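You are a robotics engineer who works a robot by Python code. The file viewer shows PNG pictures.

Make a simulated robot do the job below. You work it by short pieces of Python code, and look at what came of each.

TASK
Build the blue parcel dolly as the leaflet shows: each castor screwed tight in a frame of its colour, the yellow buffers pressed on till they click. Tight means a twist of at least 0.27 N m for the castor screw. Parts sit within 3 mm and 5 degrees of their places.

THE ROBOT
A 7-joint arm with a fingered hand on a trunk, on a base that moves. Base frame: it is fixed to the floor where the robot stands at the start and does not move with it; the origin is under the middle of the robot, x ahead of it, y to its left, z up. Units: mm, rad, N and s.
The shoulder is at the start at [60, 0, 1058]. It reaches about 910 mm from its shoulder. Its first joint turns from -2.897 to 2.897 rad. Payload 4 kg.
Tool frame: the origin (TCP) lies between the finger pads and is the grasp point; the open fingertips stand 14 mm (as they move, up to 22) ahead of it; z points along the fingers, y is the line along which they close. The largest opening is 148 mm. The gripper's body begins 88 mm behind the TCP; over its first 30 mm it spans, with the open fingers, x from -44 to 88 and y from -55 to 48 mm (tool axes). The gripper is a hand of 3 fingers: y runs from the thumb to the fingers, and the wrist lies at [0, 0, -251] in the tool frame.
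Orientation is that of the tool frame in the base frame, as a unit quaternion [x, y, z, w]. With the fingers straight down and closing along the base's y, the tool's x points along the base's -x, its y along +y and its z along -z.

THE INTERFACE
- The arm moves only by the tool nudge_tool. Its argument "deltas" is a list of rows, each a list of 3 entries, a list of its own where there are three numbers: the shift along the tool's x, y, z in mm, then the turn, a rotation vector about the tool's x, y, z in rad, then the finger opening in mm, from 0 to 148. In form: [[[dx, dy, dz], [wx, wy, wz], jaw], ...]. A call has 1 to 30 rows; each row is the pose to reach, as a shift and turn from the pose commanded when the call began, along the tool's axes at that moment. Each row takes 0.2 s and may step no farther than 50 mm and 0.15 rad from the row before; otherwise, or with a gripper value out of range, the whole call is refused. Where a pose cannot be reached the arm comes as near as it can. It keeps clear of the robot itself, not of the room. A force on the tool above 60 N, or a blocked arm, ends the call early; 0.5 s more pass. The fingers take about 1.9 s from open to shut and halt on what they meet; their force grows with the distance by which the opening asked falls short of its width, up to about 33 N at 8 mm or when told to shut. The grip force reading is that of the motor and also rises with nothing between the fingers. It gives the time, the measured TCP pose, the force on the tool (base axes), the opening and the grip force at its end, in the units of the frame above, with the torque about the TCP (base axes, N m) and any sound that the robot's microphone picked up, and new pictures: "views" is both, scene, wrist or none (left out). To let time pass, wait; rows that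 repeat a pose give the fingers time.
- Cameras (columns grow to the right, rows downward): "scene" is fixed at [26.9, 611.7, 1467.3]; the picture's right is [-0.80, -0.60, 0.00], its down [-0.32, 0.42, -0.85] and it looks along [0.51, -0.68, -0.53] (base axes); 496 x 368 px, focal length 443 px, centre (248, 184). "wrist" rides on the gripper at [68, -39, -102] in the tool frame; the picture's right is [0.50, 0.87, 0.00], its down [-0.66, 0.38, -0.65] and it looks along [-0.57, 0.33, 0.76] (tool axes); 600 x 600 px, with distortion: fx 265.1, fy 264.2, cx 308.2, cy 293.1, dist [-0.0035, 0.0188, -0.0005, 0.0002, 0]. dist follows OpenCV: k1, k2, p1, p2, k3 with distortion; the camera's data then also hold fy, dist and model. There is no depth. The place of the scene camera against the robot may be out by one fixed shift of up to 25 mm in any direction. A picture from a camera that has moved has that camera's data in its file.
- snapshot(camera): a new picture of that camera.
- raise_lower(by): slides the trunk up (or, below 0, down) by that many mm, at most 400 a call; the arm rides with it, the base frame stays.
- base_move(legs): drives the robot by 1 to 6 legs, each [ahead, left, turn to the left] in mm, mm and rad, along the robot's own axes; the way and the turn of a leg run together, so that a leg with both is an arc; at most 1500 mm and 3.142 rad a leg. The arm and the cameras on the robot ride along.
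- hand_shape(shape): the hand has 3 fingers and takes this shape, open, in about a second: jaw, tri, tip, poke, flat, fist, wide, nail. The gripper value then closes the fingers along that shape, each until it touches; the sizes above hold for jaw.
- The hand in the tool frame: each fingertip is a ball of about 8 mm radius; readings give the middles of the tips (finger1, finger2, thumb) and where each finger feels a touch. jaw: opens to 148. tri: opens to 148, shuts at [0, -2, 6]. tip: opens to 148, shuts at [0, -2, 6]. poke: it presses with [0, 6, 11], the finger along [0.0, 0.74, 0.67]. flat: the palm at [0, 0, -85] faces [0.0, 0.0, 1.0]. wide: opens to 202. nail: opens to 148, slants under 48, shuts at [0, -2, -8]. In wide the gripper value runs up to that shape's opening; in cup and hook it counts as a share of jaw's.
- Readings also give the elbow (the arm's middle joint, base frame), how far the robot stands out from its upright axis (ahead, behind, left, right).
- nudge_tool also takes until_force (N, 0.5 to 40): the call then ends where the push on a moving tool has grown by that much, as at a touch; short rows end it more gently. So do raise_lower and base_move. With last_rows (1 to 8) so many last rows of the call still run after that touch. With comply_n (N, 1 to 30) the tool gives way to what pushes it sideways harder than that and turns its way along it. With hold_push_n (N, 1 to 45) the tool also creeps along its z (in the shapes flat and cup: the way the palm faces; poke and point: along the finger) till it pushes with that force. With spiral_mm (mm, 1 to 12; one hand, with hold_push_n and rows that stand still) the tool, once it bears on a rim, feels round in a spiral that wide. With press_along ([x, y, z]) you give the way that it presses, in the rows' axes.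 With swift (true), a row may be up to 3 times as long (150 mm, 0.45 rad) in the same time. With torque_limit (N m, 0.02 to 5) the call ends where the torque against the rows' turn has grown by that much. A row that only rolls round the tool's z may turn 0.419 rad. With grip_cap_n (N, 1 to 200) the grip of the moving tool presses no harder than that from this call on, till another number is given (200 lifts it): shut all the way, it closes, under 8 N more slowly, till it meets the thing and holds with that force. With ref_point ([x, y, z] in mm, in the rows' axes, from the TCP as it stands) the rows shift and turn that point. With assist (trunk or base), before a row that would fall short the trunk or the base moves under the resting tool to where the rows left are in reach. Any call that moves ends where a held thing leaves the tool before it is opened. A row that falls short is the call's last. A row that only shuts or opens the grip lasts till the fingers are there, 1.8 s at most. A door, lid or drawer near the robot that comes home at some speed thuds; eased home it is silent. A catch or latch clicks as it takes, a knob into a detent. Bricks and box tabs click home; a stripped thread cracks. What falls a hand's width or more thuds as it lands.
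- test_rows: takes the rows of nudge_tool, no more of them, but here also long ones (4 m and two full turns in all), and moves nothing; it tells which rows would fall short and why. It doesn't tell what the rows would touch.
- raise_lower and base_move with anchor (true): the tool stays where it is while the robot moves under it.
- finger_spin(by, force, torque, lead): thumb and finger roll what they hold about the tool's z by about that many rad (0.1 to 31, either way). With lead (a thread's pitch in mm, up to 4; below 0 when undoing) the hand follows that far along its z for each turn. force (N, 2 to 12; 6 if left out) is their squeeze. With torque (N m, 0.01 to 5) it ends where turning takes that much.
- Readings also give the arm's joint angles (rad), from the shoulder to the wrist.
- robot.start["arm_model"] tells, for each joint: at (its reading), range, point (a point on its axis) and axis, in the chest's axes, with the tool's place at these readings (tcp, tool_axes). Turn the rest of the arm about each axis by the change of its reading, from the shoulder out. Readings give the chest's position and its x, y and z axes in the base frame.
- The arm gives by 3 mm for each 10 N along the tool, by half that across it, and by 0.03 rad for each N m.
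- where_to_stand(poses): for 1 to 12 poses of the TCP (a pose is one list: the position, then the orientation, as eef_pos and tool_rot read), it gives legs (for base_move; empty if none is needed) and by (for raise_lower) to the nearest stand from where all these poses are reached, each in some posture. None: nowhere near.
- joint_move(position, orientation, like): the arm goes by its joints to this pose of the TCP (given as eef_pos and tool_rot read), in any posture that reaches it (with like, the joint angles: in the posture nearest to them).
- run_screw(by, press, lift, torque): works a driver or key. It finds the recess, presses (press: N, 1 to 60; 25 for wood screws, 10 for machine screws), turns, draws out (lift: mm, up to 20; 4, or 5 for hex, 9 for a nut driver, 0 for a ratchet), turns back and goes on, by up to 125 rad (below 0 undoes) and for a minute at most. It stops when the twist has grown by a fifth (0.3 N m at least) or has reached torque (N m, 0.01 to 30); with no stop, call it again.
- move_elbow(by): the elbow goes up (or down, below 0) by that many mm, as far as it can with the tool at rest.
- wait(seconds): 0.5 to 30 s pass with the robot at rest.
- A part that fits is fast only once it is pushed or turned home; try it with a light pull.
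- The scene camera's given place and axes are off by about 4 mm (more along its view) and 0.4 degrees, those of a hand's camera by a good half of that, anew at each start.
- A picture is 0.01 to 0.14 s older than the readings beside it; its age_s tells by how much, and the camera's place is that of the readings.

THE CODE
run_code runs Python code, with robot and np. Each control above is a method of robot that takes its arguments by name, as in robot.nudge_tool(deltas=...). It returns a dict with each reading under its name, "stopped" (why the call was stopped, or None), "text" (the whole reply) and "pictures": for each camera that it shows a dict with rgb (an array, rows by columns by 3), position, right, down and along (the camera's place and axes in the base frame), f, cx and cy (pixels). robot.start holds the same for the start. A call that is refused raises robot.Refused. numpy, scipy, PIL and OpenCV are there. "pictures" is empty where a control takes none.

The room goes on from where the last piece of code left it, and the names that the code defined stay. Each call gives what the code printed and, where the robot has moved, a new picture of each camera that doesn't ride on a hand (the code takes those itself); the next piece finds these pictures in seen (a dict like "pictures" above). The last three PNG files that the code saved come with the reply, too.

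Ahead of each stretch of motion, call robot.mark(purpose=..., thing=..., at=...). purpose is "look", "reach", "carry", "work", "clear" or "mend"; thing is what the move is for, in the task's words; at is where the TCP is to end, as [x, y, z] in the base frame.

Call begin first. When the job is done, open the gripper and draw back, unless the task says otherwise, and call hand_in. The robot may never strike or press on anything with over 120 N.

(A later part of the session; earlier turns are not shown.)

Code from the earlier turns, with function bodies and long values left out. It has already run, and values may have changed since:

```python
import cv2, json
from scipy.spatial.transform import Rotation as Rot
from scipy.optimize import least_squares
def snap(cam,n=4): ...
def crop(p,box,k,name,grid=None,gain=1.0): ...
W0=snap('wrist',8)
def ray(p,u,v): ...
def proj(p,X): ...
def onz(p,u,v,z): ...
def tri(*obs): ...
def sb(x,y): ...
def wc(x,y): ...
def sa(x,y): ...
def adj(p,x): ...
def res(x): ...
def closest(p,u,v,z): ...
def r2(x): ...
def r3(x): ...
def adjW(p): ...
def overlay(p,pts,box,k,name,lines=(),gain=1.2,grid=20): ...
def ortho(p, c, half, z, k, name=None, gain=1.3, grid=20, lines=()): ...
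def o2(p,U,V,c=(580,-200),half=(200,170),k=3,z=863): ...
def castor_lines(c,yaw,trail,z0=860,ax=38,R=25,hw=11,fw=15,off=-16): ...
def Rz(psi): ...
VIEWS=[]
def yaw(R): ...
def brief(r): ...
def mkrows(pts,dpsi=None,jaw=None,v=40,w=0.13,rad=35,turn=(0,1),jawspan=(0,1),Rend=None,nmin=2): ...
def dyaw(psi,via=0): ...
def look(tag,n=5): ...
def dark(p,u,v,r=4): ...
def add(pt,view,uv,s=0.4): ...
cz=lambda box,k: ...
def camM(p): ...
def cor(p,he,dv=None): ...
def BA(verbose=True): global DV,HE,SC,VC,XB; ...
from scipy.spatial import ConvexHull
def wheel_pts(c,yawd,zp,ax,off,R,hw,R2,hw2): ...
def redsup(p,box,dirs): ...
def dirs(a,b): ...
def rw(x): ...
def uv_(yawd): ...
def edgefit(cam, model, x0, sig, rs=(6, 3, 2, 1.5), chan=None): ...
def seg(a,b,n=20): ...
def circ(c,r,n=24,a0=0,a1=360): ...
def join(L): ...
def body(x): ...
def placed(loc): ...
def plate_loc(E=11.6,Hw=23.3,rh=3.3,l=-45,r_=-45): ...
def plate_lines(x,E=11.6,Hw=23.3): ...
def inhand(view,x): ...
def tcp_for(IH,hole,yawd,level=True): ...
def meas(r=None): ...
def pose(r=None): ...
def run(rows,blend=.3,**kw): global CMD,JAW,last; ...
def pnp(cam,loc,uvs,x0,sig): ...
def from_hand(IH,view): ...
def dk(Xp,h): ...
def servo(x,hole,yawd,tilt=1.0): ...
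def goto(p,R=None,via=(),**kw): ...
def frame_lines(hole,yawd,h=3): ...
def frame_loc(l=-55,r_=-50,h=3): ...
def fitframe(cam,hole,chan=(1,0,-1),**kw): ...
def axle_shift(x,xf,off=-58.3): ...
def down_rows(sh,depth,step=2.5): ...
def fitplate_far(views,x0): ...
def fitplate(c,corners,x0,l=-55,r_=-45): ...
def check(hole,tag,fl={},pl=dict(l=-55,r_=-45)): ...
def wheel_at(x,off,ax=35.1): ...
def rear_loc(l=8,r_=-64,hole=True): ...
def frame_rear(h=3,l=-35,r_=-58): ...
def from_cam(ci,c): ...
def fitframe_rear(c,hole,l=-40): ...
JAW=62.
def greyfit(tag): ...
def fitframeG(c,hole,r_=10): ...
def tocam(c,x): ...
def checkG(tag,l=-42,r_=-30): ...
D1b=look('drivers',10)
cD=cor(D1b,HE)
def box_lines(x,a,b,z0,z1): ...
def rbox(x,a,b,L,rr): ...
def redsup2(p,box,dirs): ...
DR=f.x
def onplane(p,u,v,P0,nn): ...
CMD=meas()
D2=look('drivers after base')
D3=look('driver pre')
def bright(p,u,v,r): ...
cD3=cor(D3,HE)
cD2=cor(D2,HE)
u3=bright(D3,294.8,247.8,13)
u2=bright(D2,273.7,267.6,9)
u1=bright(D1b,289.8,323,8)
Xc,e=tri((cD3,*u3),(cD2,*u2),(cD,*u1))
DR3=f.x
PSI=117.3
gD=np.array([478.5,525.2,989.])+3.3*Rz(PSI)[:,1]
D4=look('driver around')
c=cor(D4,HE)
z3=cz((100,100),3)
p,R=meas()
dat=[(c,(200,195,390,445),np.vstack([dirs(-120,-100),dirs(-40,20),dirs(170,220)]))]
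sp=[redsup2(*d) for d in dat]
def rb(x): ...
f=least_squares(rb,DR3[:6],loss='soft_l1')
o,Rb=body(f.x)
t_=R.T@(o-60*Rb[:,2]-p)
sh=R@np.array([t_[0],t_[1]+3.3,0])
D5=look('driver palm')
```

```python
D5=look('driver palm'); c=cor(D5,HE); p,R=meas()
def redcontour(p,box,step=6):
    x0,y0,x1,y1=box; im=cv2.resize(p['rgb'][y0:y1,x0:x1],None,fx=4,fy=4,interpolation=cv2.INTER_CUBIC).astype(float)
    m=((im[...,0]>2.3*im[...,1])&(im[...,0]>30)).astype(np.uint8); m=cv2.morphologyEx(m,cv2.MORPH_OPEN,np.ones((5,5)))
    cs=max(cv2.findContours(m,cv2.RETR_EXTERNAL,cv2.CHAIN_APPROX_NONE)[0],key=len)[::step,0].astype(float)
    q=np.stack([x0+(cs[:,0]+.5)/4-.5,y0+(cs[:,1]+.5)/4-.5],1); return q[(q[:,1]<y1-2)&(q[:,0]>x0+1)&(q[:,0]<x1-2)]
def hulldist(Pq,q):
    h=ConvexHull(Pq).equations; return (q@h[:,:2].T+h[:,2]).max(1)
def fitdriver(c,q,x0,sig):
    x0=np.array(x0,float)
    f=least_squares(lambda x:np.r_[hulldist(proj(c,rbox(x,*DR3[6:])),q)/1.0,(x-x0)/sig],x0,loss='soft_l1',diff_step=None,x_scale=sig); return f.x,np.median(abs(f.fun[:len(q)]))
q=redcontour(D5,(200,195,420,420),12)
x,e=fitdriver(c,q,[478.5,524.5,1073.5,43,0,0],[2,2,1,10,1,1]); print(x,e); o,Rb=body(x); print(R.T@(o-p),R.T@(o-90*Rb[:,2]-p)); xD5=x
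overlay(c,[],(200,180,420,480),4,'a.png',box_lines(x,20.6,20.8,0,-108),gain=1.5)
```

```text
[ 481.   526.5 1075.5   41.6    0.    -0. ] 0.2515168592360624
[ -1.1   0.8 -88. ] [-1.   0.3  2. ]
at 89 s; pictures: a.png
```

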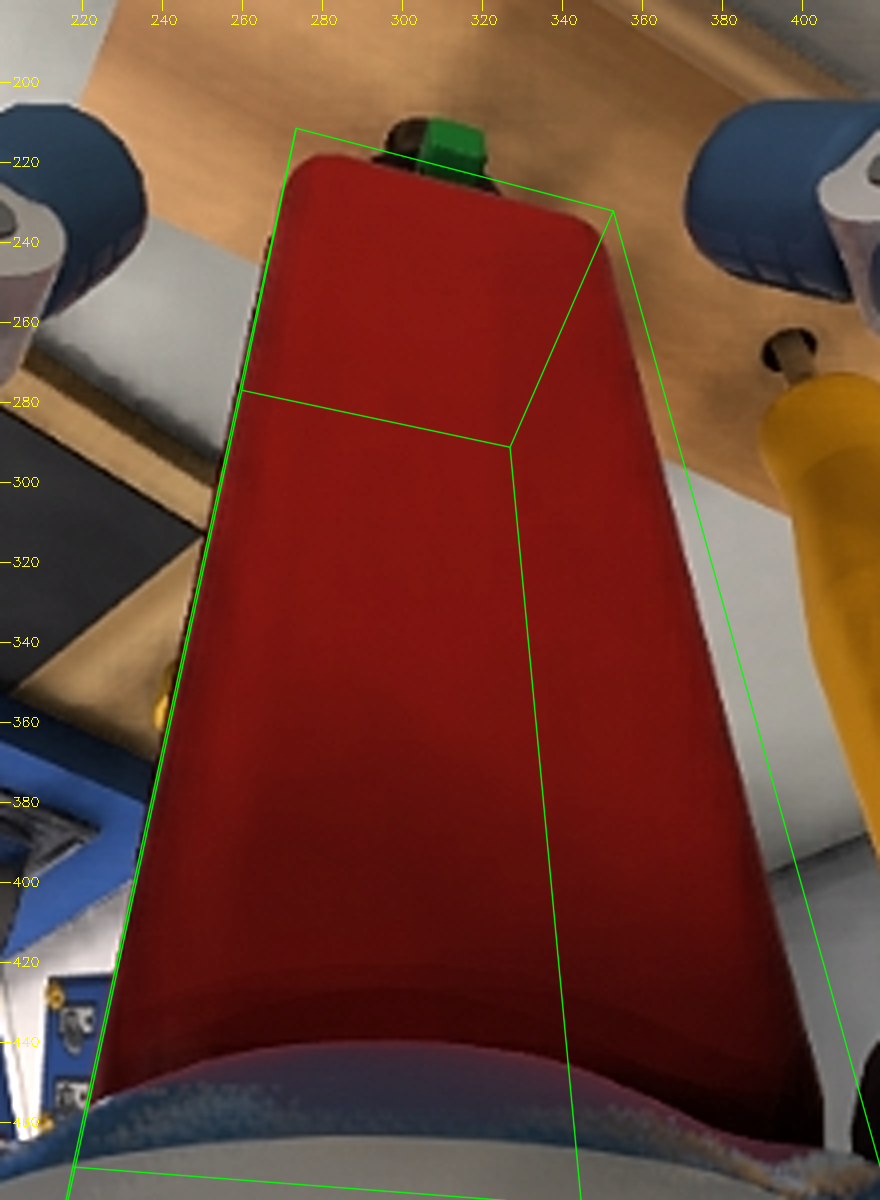

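```python
PSI=131.3; ax=np.array([480.2,526.2,0]); g=ax+2.5*Rz(PSI)[:,1]; g[2]=CMD[0][2]+1.0; print(g)
run(goto(g,Rz(PSI),v=6,w=.08,jaw=66,nmin=3))
D6=look('driver aligned'); c=cor(D6,HE); p,R=meas(); q=redcontour(D6,(200,190,420,420),12)
x,e=fitdriver(c,q,xD5,[2,2,1,10,1,1]); print(x,e); o,Rb=body(x); print(R.T@(o-p),R.T@(o-90*Rb[:,2]-p),yaw(R)-90-x[3])
if abs(yaw(R)-90-x[3])<5:
    run([[[0,0,0],[0,0,0],0]]*4,grip_cap_n=200)
D7=look('driver held'); crop(D7,(100,100,500,500),3,'a.png',20,1.5);
```

```text
[482.1 527.9 988.5]
dev [ 1.2 -1.1  0.2] [0.  0.1 0. ]
pos [483.3 526.8 988.7] yaw 131.3 tilt [-0.1  0. ] F [0.2, 0.0, -0.1] T [0.03, 0.01, 0.03] open 65.1 gf 0.0 stop None
   q [-0.559, 0.951, 0.611, 1.068, -0.511, 1.262, 0.389] tips [[35.0, 19.5, 6.6], [-35.6, 19.3, 6.3], [-0.1, -41.1, 6.0]]
   > joints allow a turn about the tool's z of: [2.967, -3.665]
[ 480.1  526.2 1074.3   53.1    1.1   -1.5] 1.8902806085120574
[  1.8  -2.8 -85.6] [1.4 0.1 4.4] -11.798773636977863
at 90 s; pictures: scene, a.png
```

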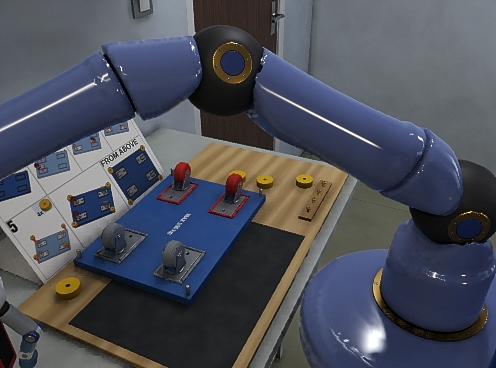

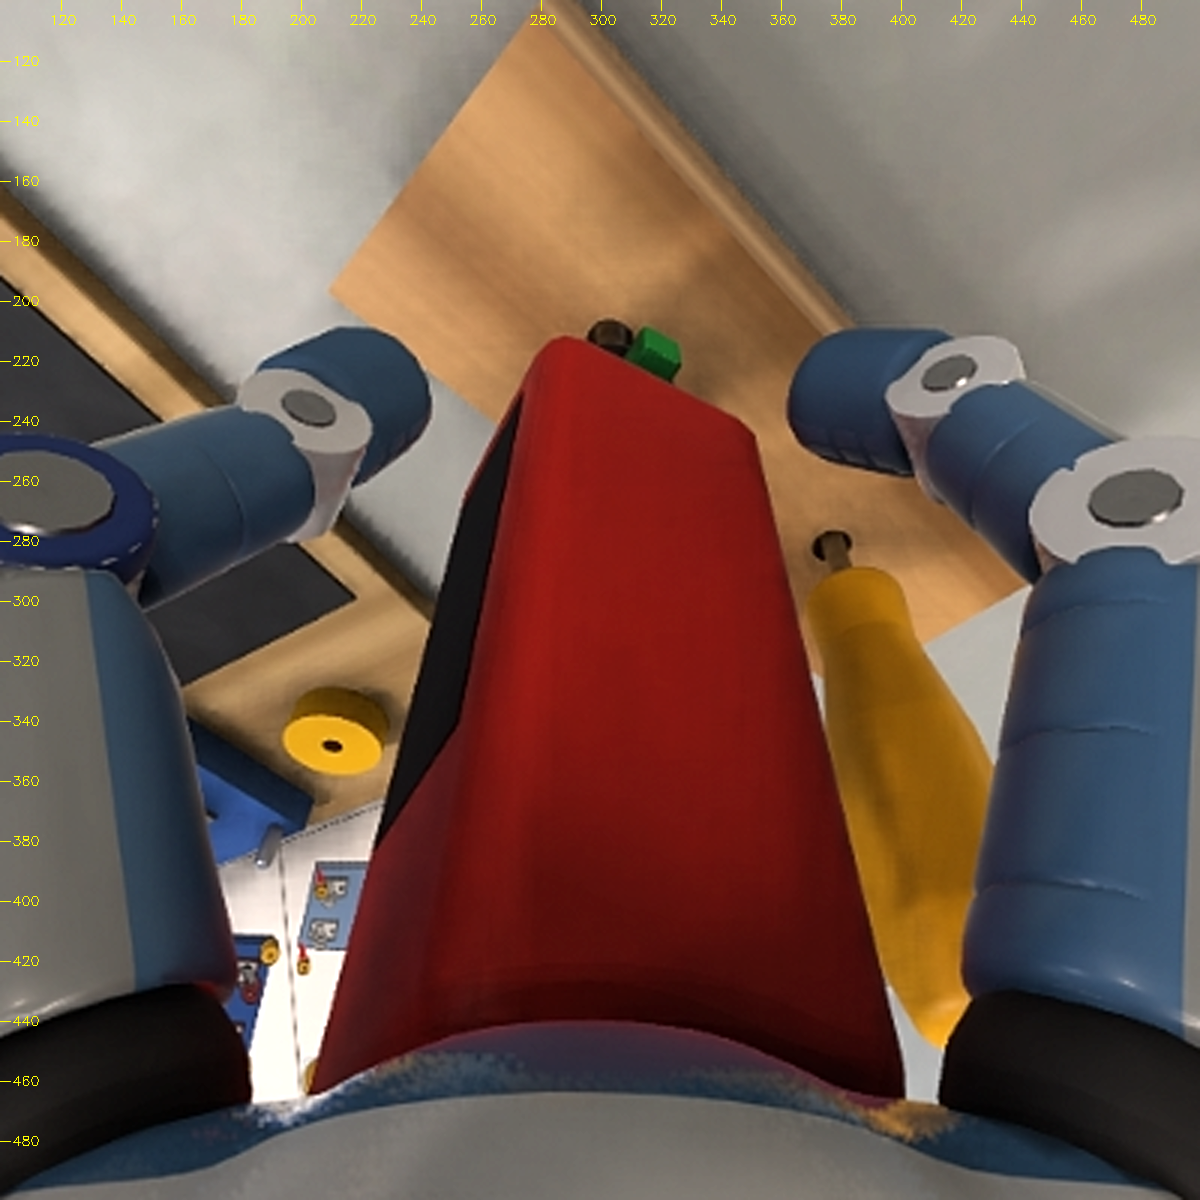

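```python
run([[[0,0,0],[0,0,0],0]]*4,grip_cap_n=200)
D7=look('driver held'); crop(D7,(100,100,500,500),3,'a.png',20,1.5);
```

```text
dev [ 0.7  0.4 -1.8] [-0.3  0.2  0.2]
pos [483.1 527.9 986.8] yaw 131.5 tilt [-0.2 -0.3] F [-0.9, -0.3, -0.2] T [-0.08, 0.1, 0.01] open 42.8 gf 32.9 stop None
   q [-0.559, 0.955, 0.611, 1.066, -0.511, 1.264, 0.389] tips [[26.1, 14.8, 5.7], [-24.6, 12.9, 4.8], [-0.3, -25.3, 5.2]]
   > mean force: [-0.68, -0.22, 0.03]
   > touch: [[22.0, 15.0, 5.2], [-19.8, 13.6, 5.1], [0.1, -21.5, 4.7]]
   > joints allow a turn about the tool's z of: [2.967, -3.665]
at 93 s; pictures: scene, a.png
```

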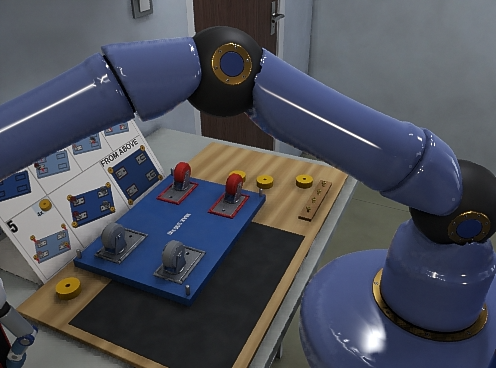

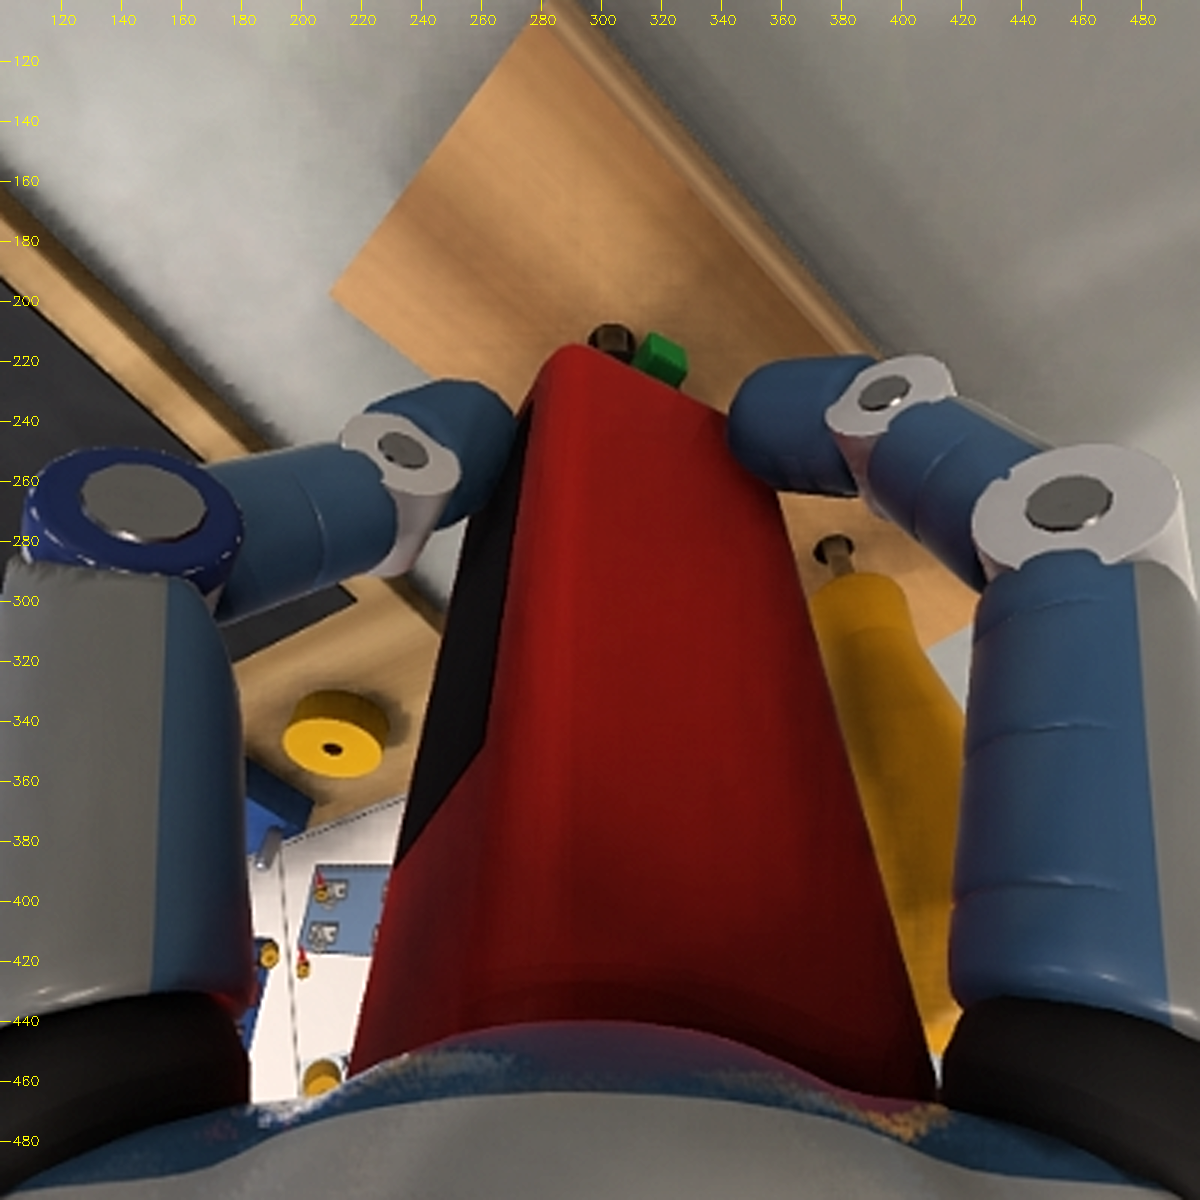

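```python
HOME=meas(); HOMEC=CMD
robot.mark(purpose='carry',thing='electric screwdriver',at=[407,-128,1010])
run(goto(CMD[0]+[0,0,88],CMD[1],v=20,nmin=6))
D8=look('driver lifted'); crop(D8,(240,120,400,280),7,'a.png',10,1.5); crop(D8,(100,60,500,460),3,'b.png',20,1.5);
```

```text
dev [ 0.8 -0.8 -0.2] [ 0.   0.1 -0. ]
pos [ 483.4  526.8 1075.8] yaw 131.3 tilt [-0.2 -0.1] F [0.2, 0.0, -3.1] T [0.01, 0.04, 0.0] open 42.8 gf 32.9 stop None
   q [-0.586, 0.881, 0.621, 0.908, -0.468, 1.468, 0.342] tips [[26.1, 14.8, 5.7], [-24.6, 12.9, 4.8], [-0.3, -25.3, 5.2]]
   > touch: [[21.4, 15.0, 4.9], [-19.5, 13.4, 4.7], [-0.1, -20.4, 5.1]]
   > joints allow a turn about the tool's z of: [2.967, -3.491]
at 94 s; pictures: scene, a.png, b.png
```

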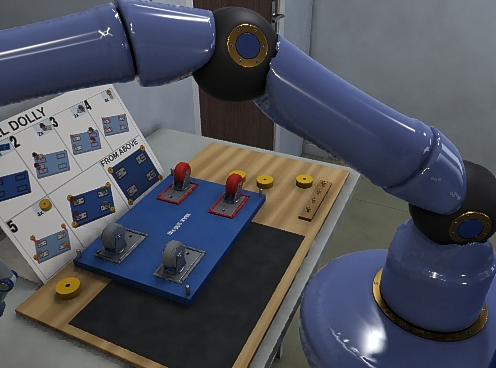

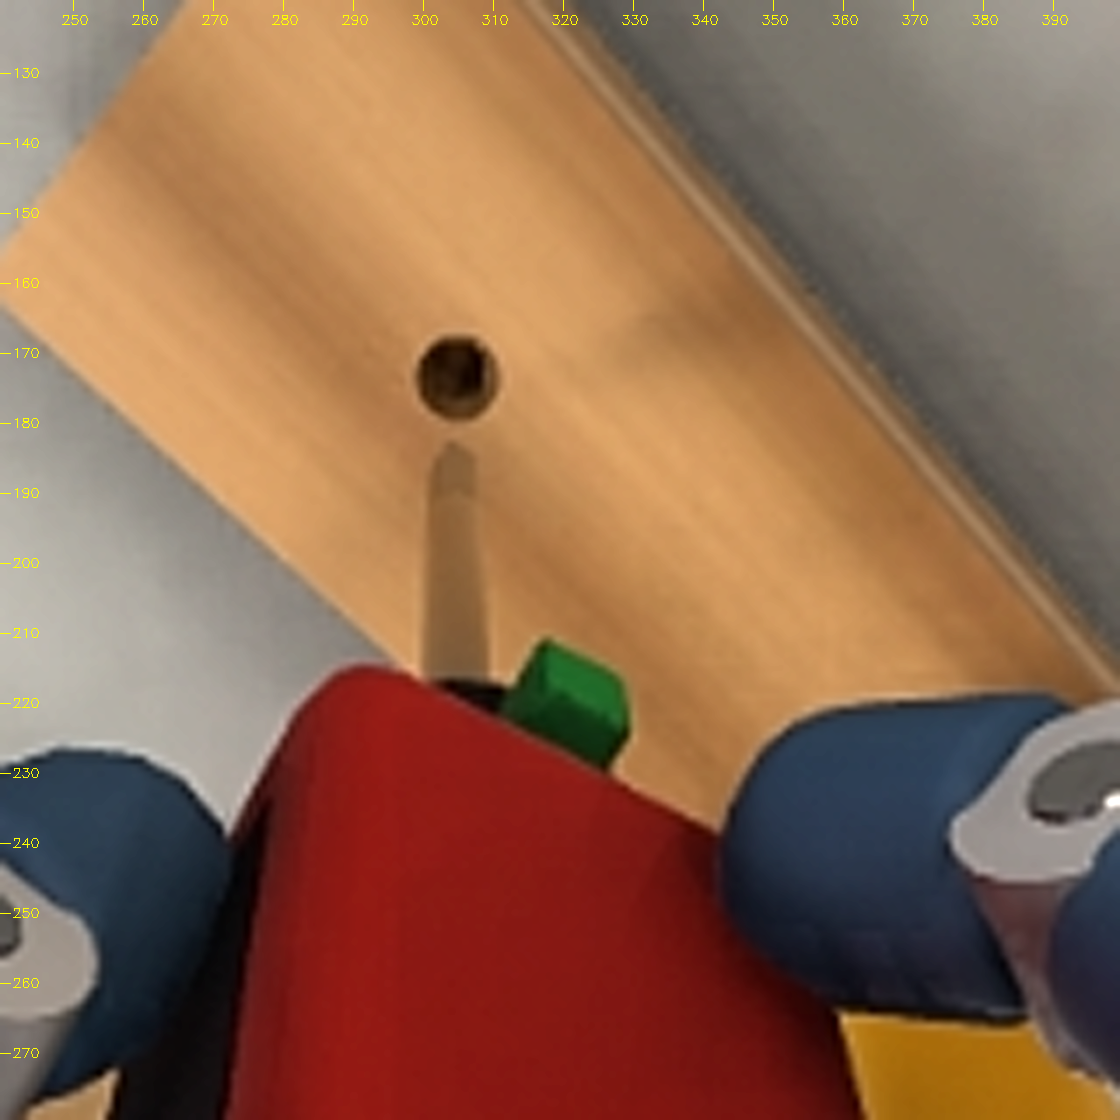

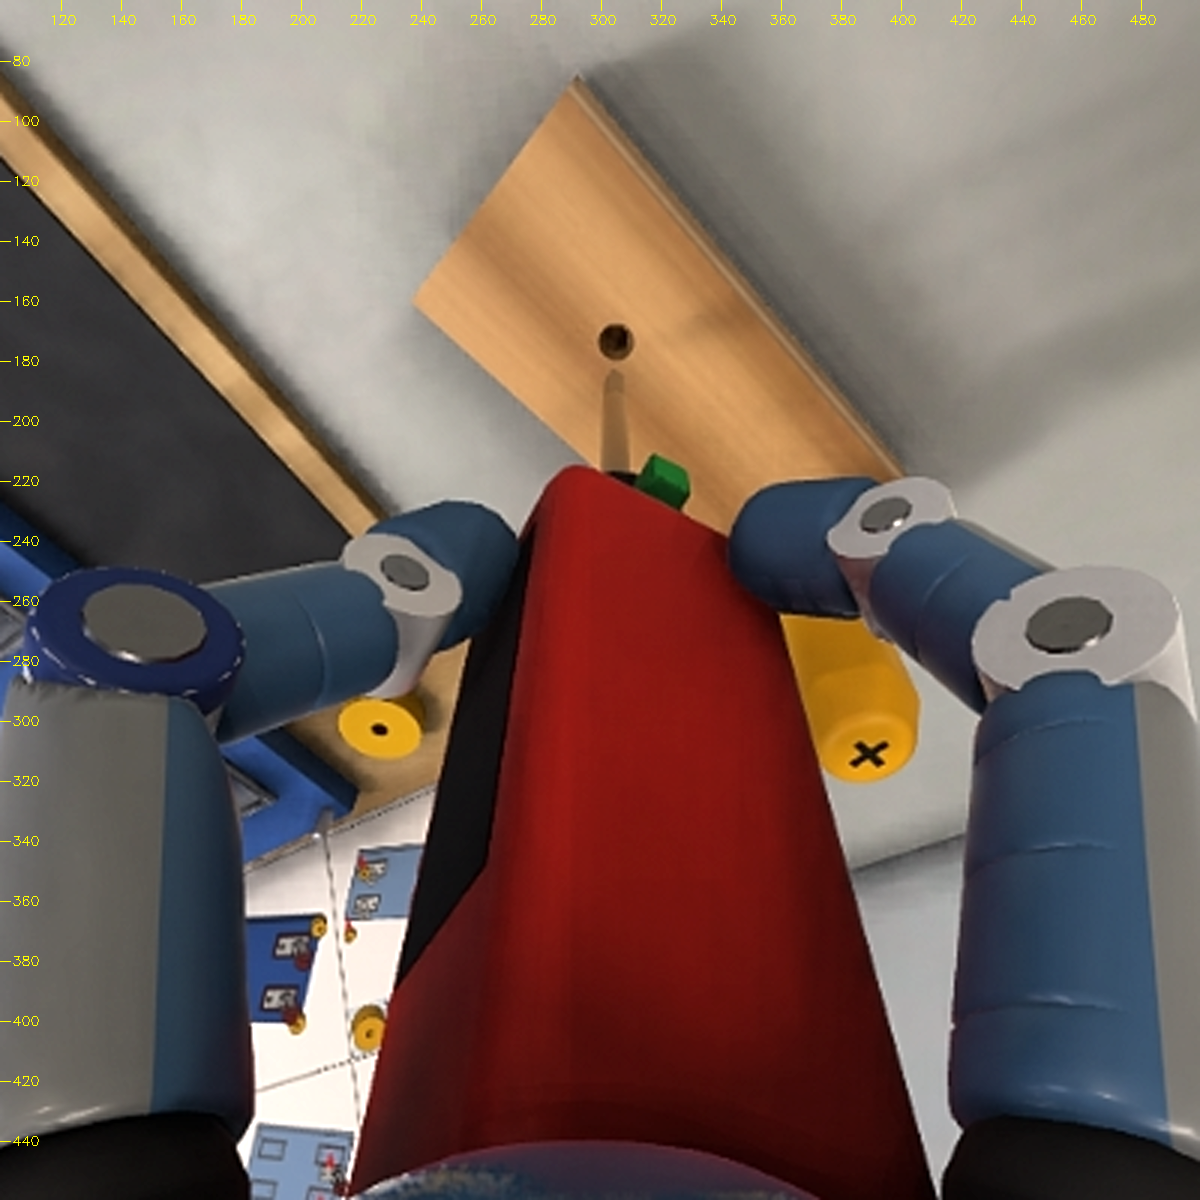

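```python
c8=cor(D8,HE); c7=cor(D7,HE)
Hh,e=tri((c8,304.6,173.4),(c7,303.3,213.7),(cD,295.3,246.8)); print('block hole',Hh,e,onz(c8,304.6,173.4,917),onz(c7,303.3,213.7,917))
def toolray(w,u,v):
    c=cor(w,HE); p,R=pose(w['r']); o,d=ray(c,u,v); return R.T@(o-p),R.T@d
CT=np.mean([toolray(w,300,300)[0] for w in VIEWS if 'r' in w],0); print('cam in tool',CT,np.std([toolray(w,300,300)[0] for w in VIEWS],0))
MT=Rot.from_matrix([pose(w['r'])[1].T@camM(cor(w,HE)) for w in VIEWS]).mean().as_matrix()
TC=dict(W0); TC.update(position=CT,right=MT[:,0],down=MT[:,1],along=MT[:,2])   # the camera in tool axes
for z in (110,120,125,130,135): print(z,onz(TC,304,182.3,z))
print('shaft',[onz(TC,304.4,215,z) for z in (60,65,70)])
tgt=XB['scr4']+[0,0,128+16]
rows=goto(tgt,Rz(131.3),via=[[tgt[0],tgt[1],1080]],v=42,rad=50)
print(len(rows),robot.test_rows(deltas=rows)['text'])
run(rows); E1=look('over screw1'); SE1=snap('scene',8)
overlay(cor(E1,HE),[XB['scr4']],(250,130,360,240),10,'a.png',gain=1.4); crop(SE1,(280,170,340,230),16,'b.png',10,1.4);
```

```text
block hole [479.4 527.2 918.9] [0.4, 0.7, 0.7] [479.7 527.4 917. ] [479.8 526.3 917. ]
cam in tool [  70.5  -38.9 -101.7] [0.9 0.8 0.9]
110 [  8.6  -6.2 110. ]
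120 [  5.7  -4.7 120. ]
125 [  4.2  -3.9 125. ]
130 [  2.8  -3.1 130. ]
135 [  1.3  -2.3 135. ]
shaft [array([ 5.6, -3.6, 60. ]), array([ 3.5, -2.5, 65. ]), array([ 1.5, -1.5, 70. ])]
23 every row is in reach
fingertips at the last pose, as now bent (base frame): [[399.0, -98.0, 1015.0], [432.0, -137.0, 1014.0], [386.0, -144.0, 1015.0]]
dev [-3.  -1.  -0.7] [ 0.   0.4 -0.3]
pos [ 403.8 -128.4 1020.7] yaw 131.0 tilt [-0.4  0. ] F [0.0, -0.1, -3.3] T [0.0, 0.05, -0.05] open 42.4 gf 33.1 stop None
   q [0.867, 0.237, 0.319, 2.065, -0.099, 0.859, -1.208] tips [[26.1, 14.8, 5.7], [-24.6, 12.9, 4.8], [-0.3, -24.5, 3.9]]
   > touch: [[21.8, 15.1, 5.7], [-20.1, 14.3, 5.1], [-0.3, -19.4, 3.5]]
   > joints allow a turn about the tool's z of: [4.363, -2.618]
at 99 s; pictures: scene, a.png, b.png
```

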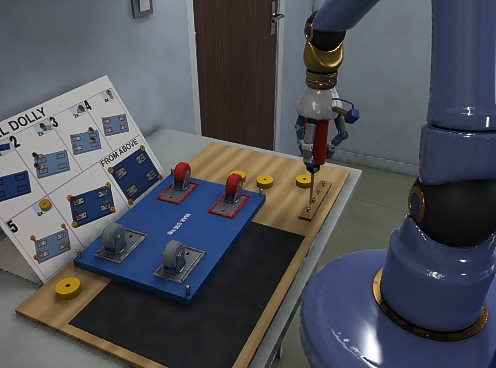

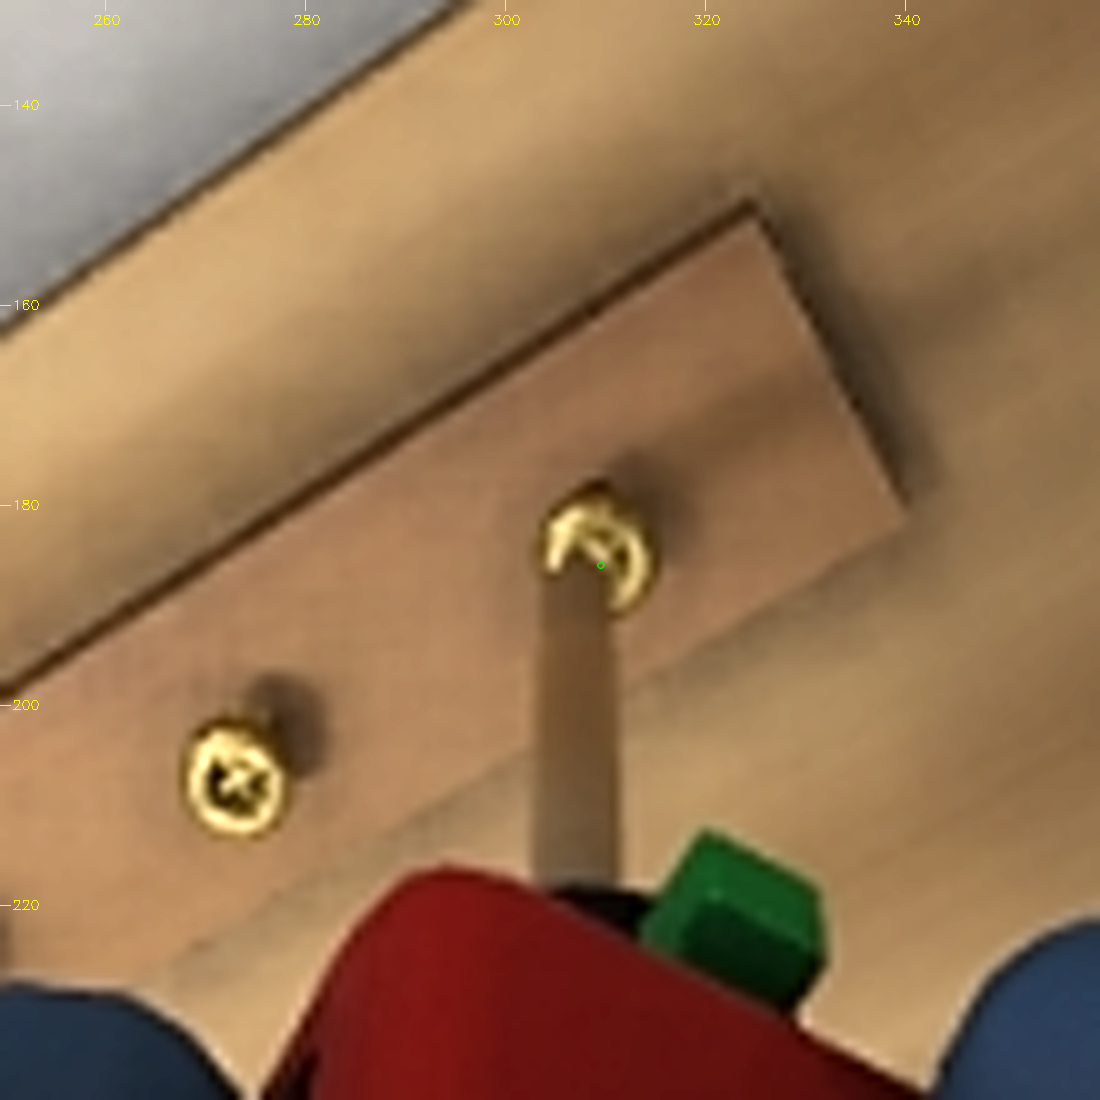

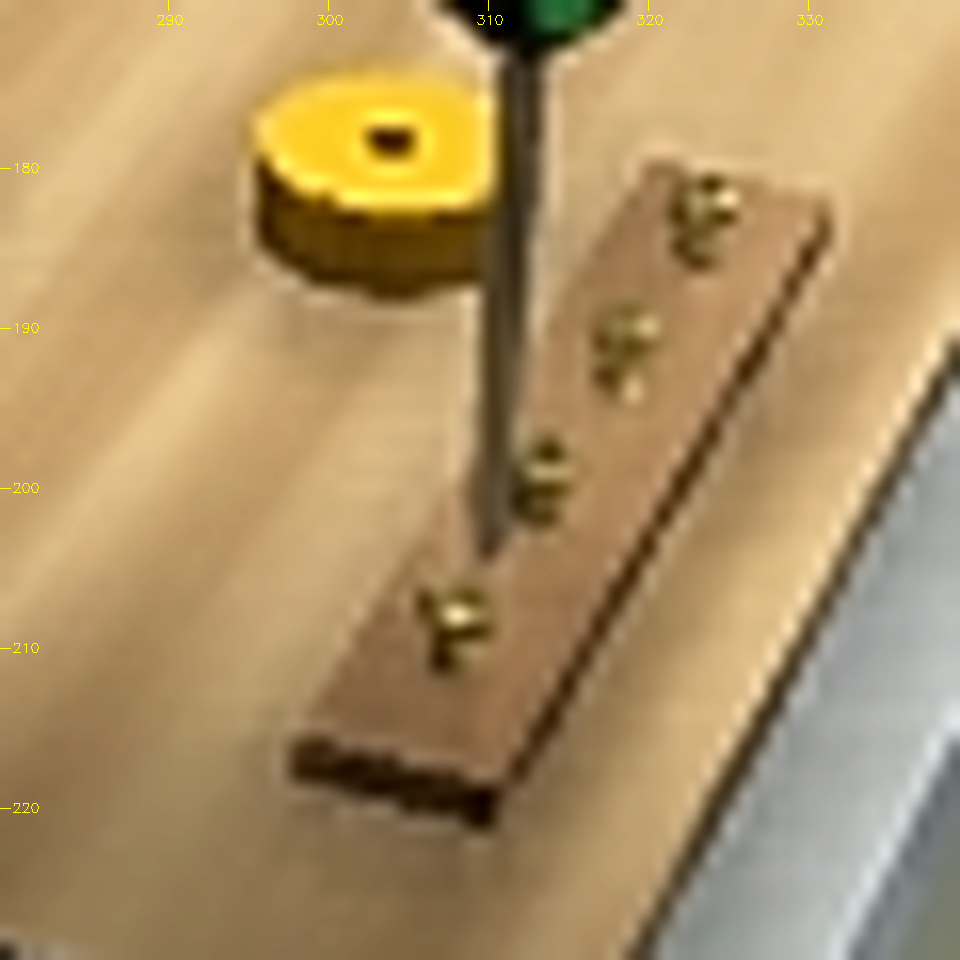

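```python
cE=cor(E1,HE); S=VC['S0']; k16=cz((280,170),16); k10=cz((250,130),10)
tip,e=tri((cE,*k10(574,548)),(S,*k16(487,560))); hd,e2=tri((cE,*k10(598,555)),(S,*k16(453,608))); print(tip,e,hd,e2,XB['scr4'],onz(cE,*k10(598,555),877.4),onz(cE,*k10(236,783),877.4),XB['scr3'])
p,R=meas(); print('tip in tool',R.T@(tip-p)); 
for z in (130,133,135,137): print(z,onz(TC,*k10(574,548),z))
# shaft direction from the two views
def plane(c,a,b): o,d1=ray(c,*a); o,d2=ray(c,*b); nn=np.cross(d1,d2); return nn/np.linalg.norm(nn)
ax=np.cross(plane(cE,k10(575,620),k10(578,880)),plane(S,k16(494,480),k16(524,70))); ax/=np.linalg.norm(ax)*np.sign(ax[2]); print('shaft tilt',np.degrees(ax[:2]))
crop(E1,(295,170,325,200),30,'a.png',5,1.4);
```

```text
[ 402.5 -128.   886.8] [0.9, 0.9] [ 406.8 -127.2  877.1] [0.9, 0.9] [ 406.8 -127.4  877.4] [ 405.8 -127.4  877.4] [ 414.7 -166.9  877.4] [ 415.3 -167.2  876.2]
tip in tool [  0.6  -0.1 133.9]
130 [  2.6  -0.1 130. ]
133 [  1.7   0.4 133. ]
135 [  1.1   0.7 135. ]
137 [  0.5   1.  137. ]
shaft tilt [0.7 0.2]
at 99 s; pictures: a.png
```

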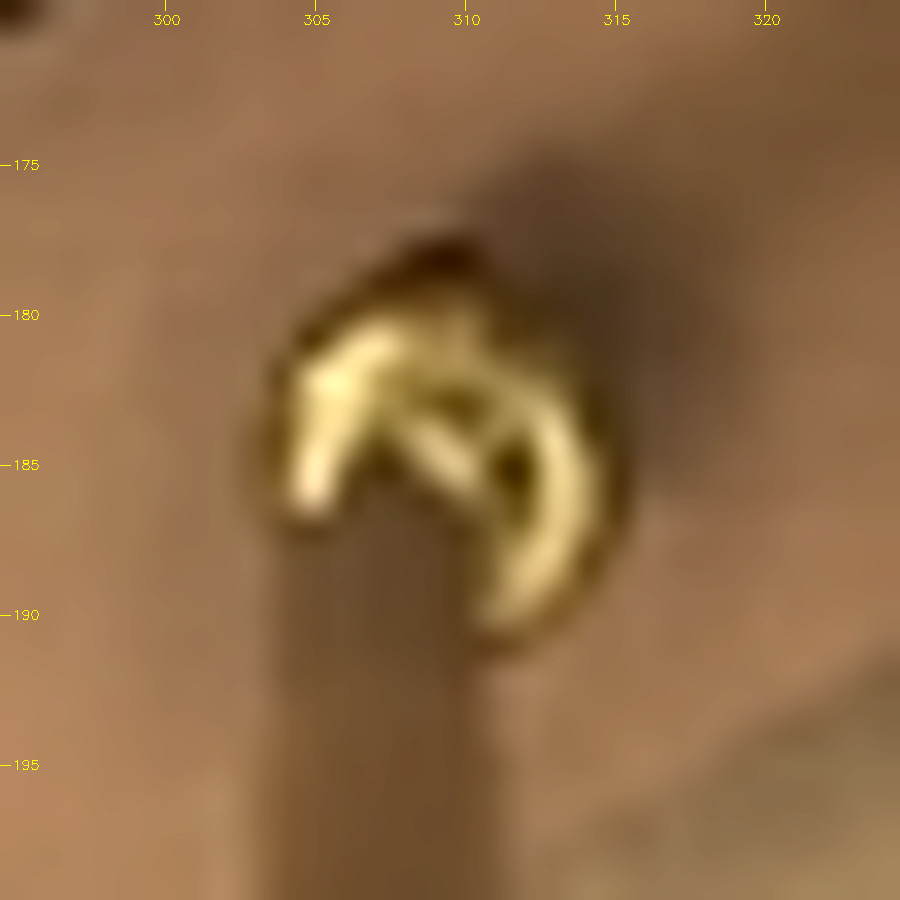

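```python
def rel(d,n=2):
    R=CMD[1]; return [[[float(a) for a in R.T@np.array(d,float)*i/n],[0,0,0],JAW] for i in range(1,n+1)]
robot.mark(purpose='reach',thing='screw',at=[407.5,-127.7,1016.5])
run(rel([3.8,0.7,-4])); E2=look('over screw1 b'); SE2=snap('scene',8)
crop(E2,(285,160,335,210),20,'a.png',5,1.4); crop(SE2,(295,190,325,220),30,'b.png',5,1.4);
```

```text
dev [ 0.2 -0.2 -1.2] [-0.   0.1 -0.2]
pos [ 409.9 -127.2 1016. ] yaw 131.0 tilt [-0.3 -0. ] F [0.0, 0.4, -3.0] T [-0.05, 0.0, 0.03] open 42.4 gf 32.7 stop None
   q [0.855, 0.251, 0.319, 2.061, -0.106, 0.848, -1.19] tips [[26.1, 14.8, 5.7], [-24.6, 12.9, 4.8], [-0.3, -24.5, 3.9]]
   > touch: [[21.9, 14.1, 5.0], [-19.4, 14.6, 5.2], [-0.1, -18.7, 4.1]]
   > joints allow a turn about the tool's z of: [5.236, -2.618]
at 100 s; pictures: scene, a.png, b.png
```

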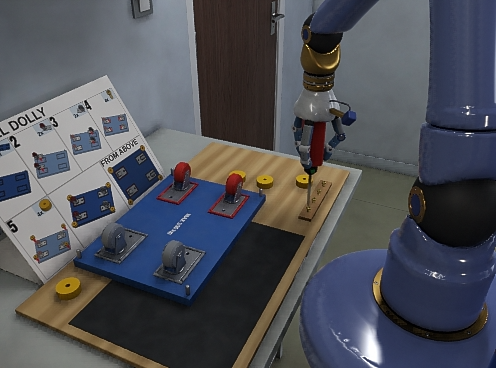

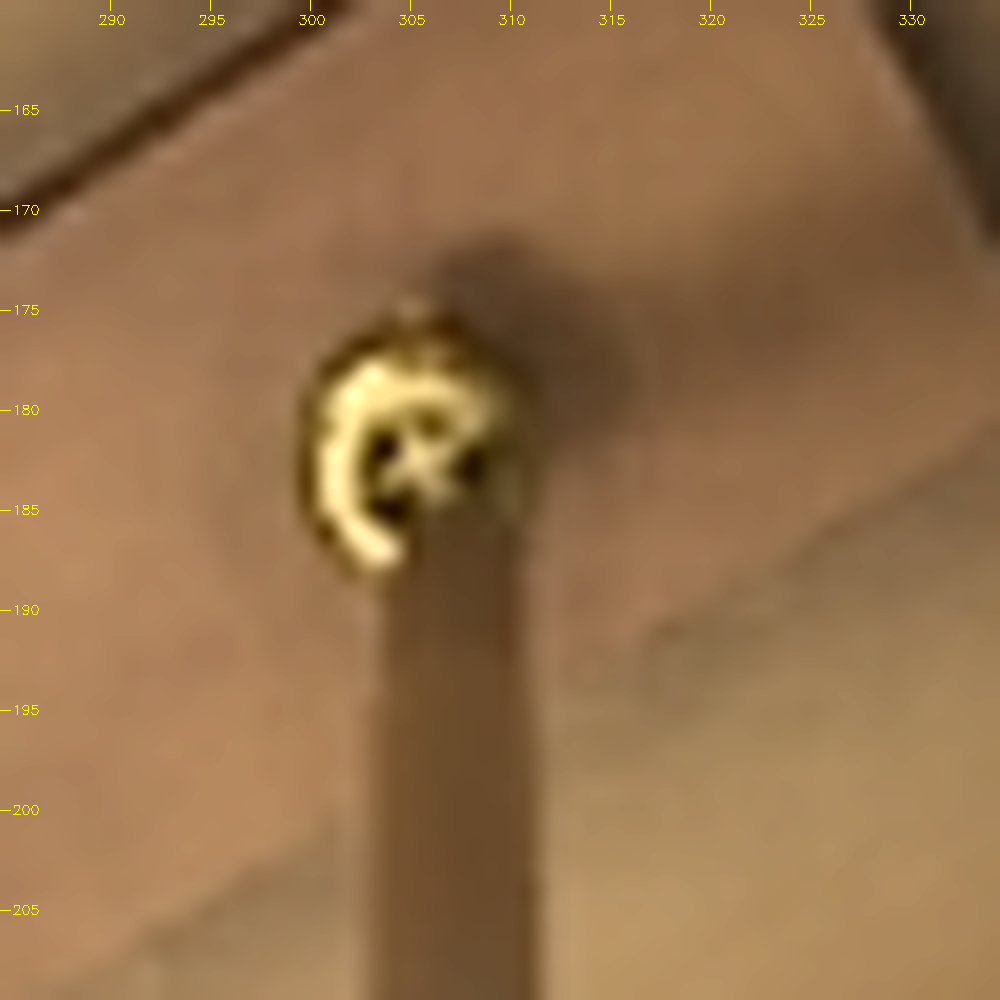

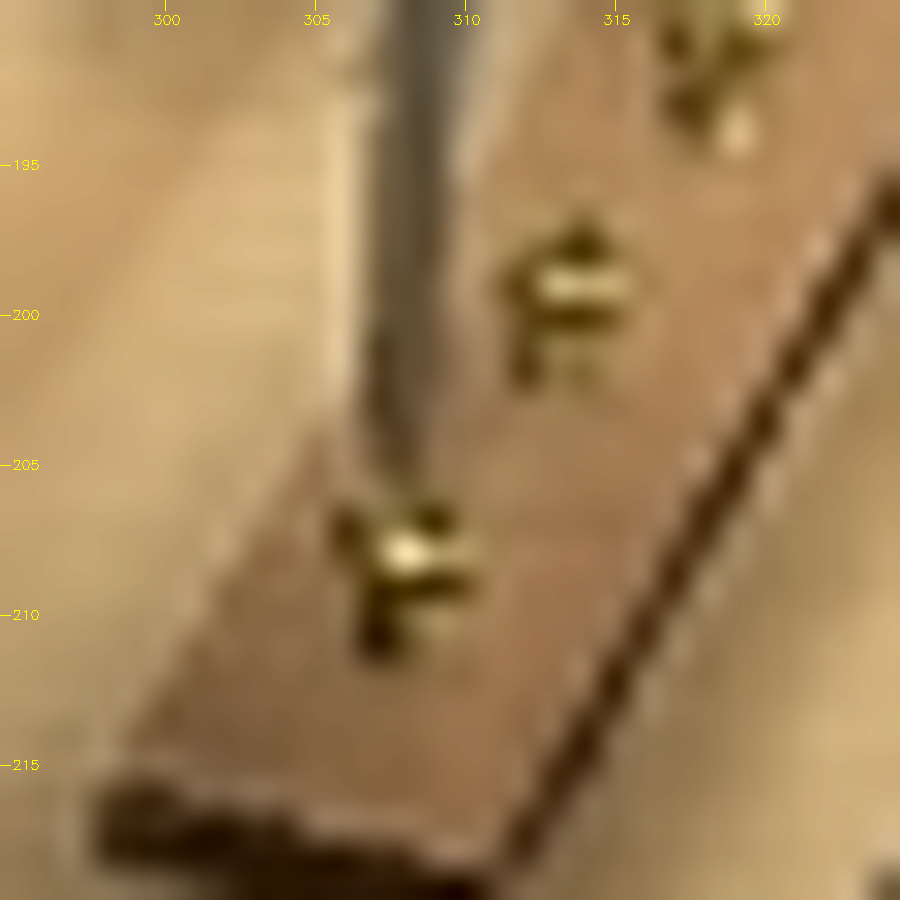

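```python
run([[[-0.75,-1.3,0],[0,0,0],JAW]]); E3=look('over screw1 c'); crop(E3,(285,160,335,210),20,'a.png',5,1.4)
robot.mark(purpose='work',thing='screw',at=[408,-128,1030])
last=robot.run_screw(by=1,press=6,lift=20); brief(last); CMD=meas()
E4=look('screw1 up'); SE4=snap('scene',8)
crop(E4,(270,150,350,230),12,'b.png',10,1.4); crop(SE4,(290,180,330,220),24,'c.png',5,1.4);
```

```text
dev [-1.7  1.  -1. ] [-0.   0.1 -0.2]
pos [ 407.6 -127.5 1015.8] yaw 131.0 tilt [-0.3 -0. ] F [0.6, 0.2, -3.4] T [-0.02, 0.02, 0.02] open 41.8 gf 33.2 stop None
   q [0.859, 0.251, 0.318, 2.063, -0.106, 0.846, -1.196] tips [[26.1, 14.8, 5.7], [-24.6, 12.9, 4.8], [-0.3, -24.5, 3.9]]
   > touch: [[22.9, 15.1, 4.4], [-19.5, 14.2, 5.6], [0.6, -18.9, 4.0]]
   > joints allow a turn about the tool's z of: [5.236, -2.618]
pos [ 408.9 -129.5 1012.6] yaw 64.9 tilt [-1.2  0.2] F [0.1, 0.4, -3.8] T [0.01, 0.02, -0.01] open 41.9 gf 33.0 stop the bit has found no recess
   q [0.648, 0.258, 0.086, 2.047, -0.038, 0.855, -0.103] tips [[26.4, 14.7, 5.0], [-25.0, 12.8, 4.8], [0.2, -22.7, 3.6]]
   > touch: [[22.1, 13.9, 5.2], [-19.8, 12.4, 5.0], [0.6, -18.4, 3.7]]
   > turned: 0.0
   > stopped: the bit has found no recess
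at 193 s; pictures: scene, a.png, b.png, c.png
```

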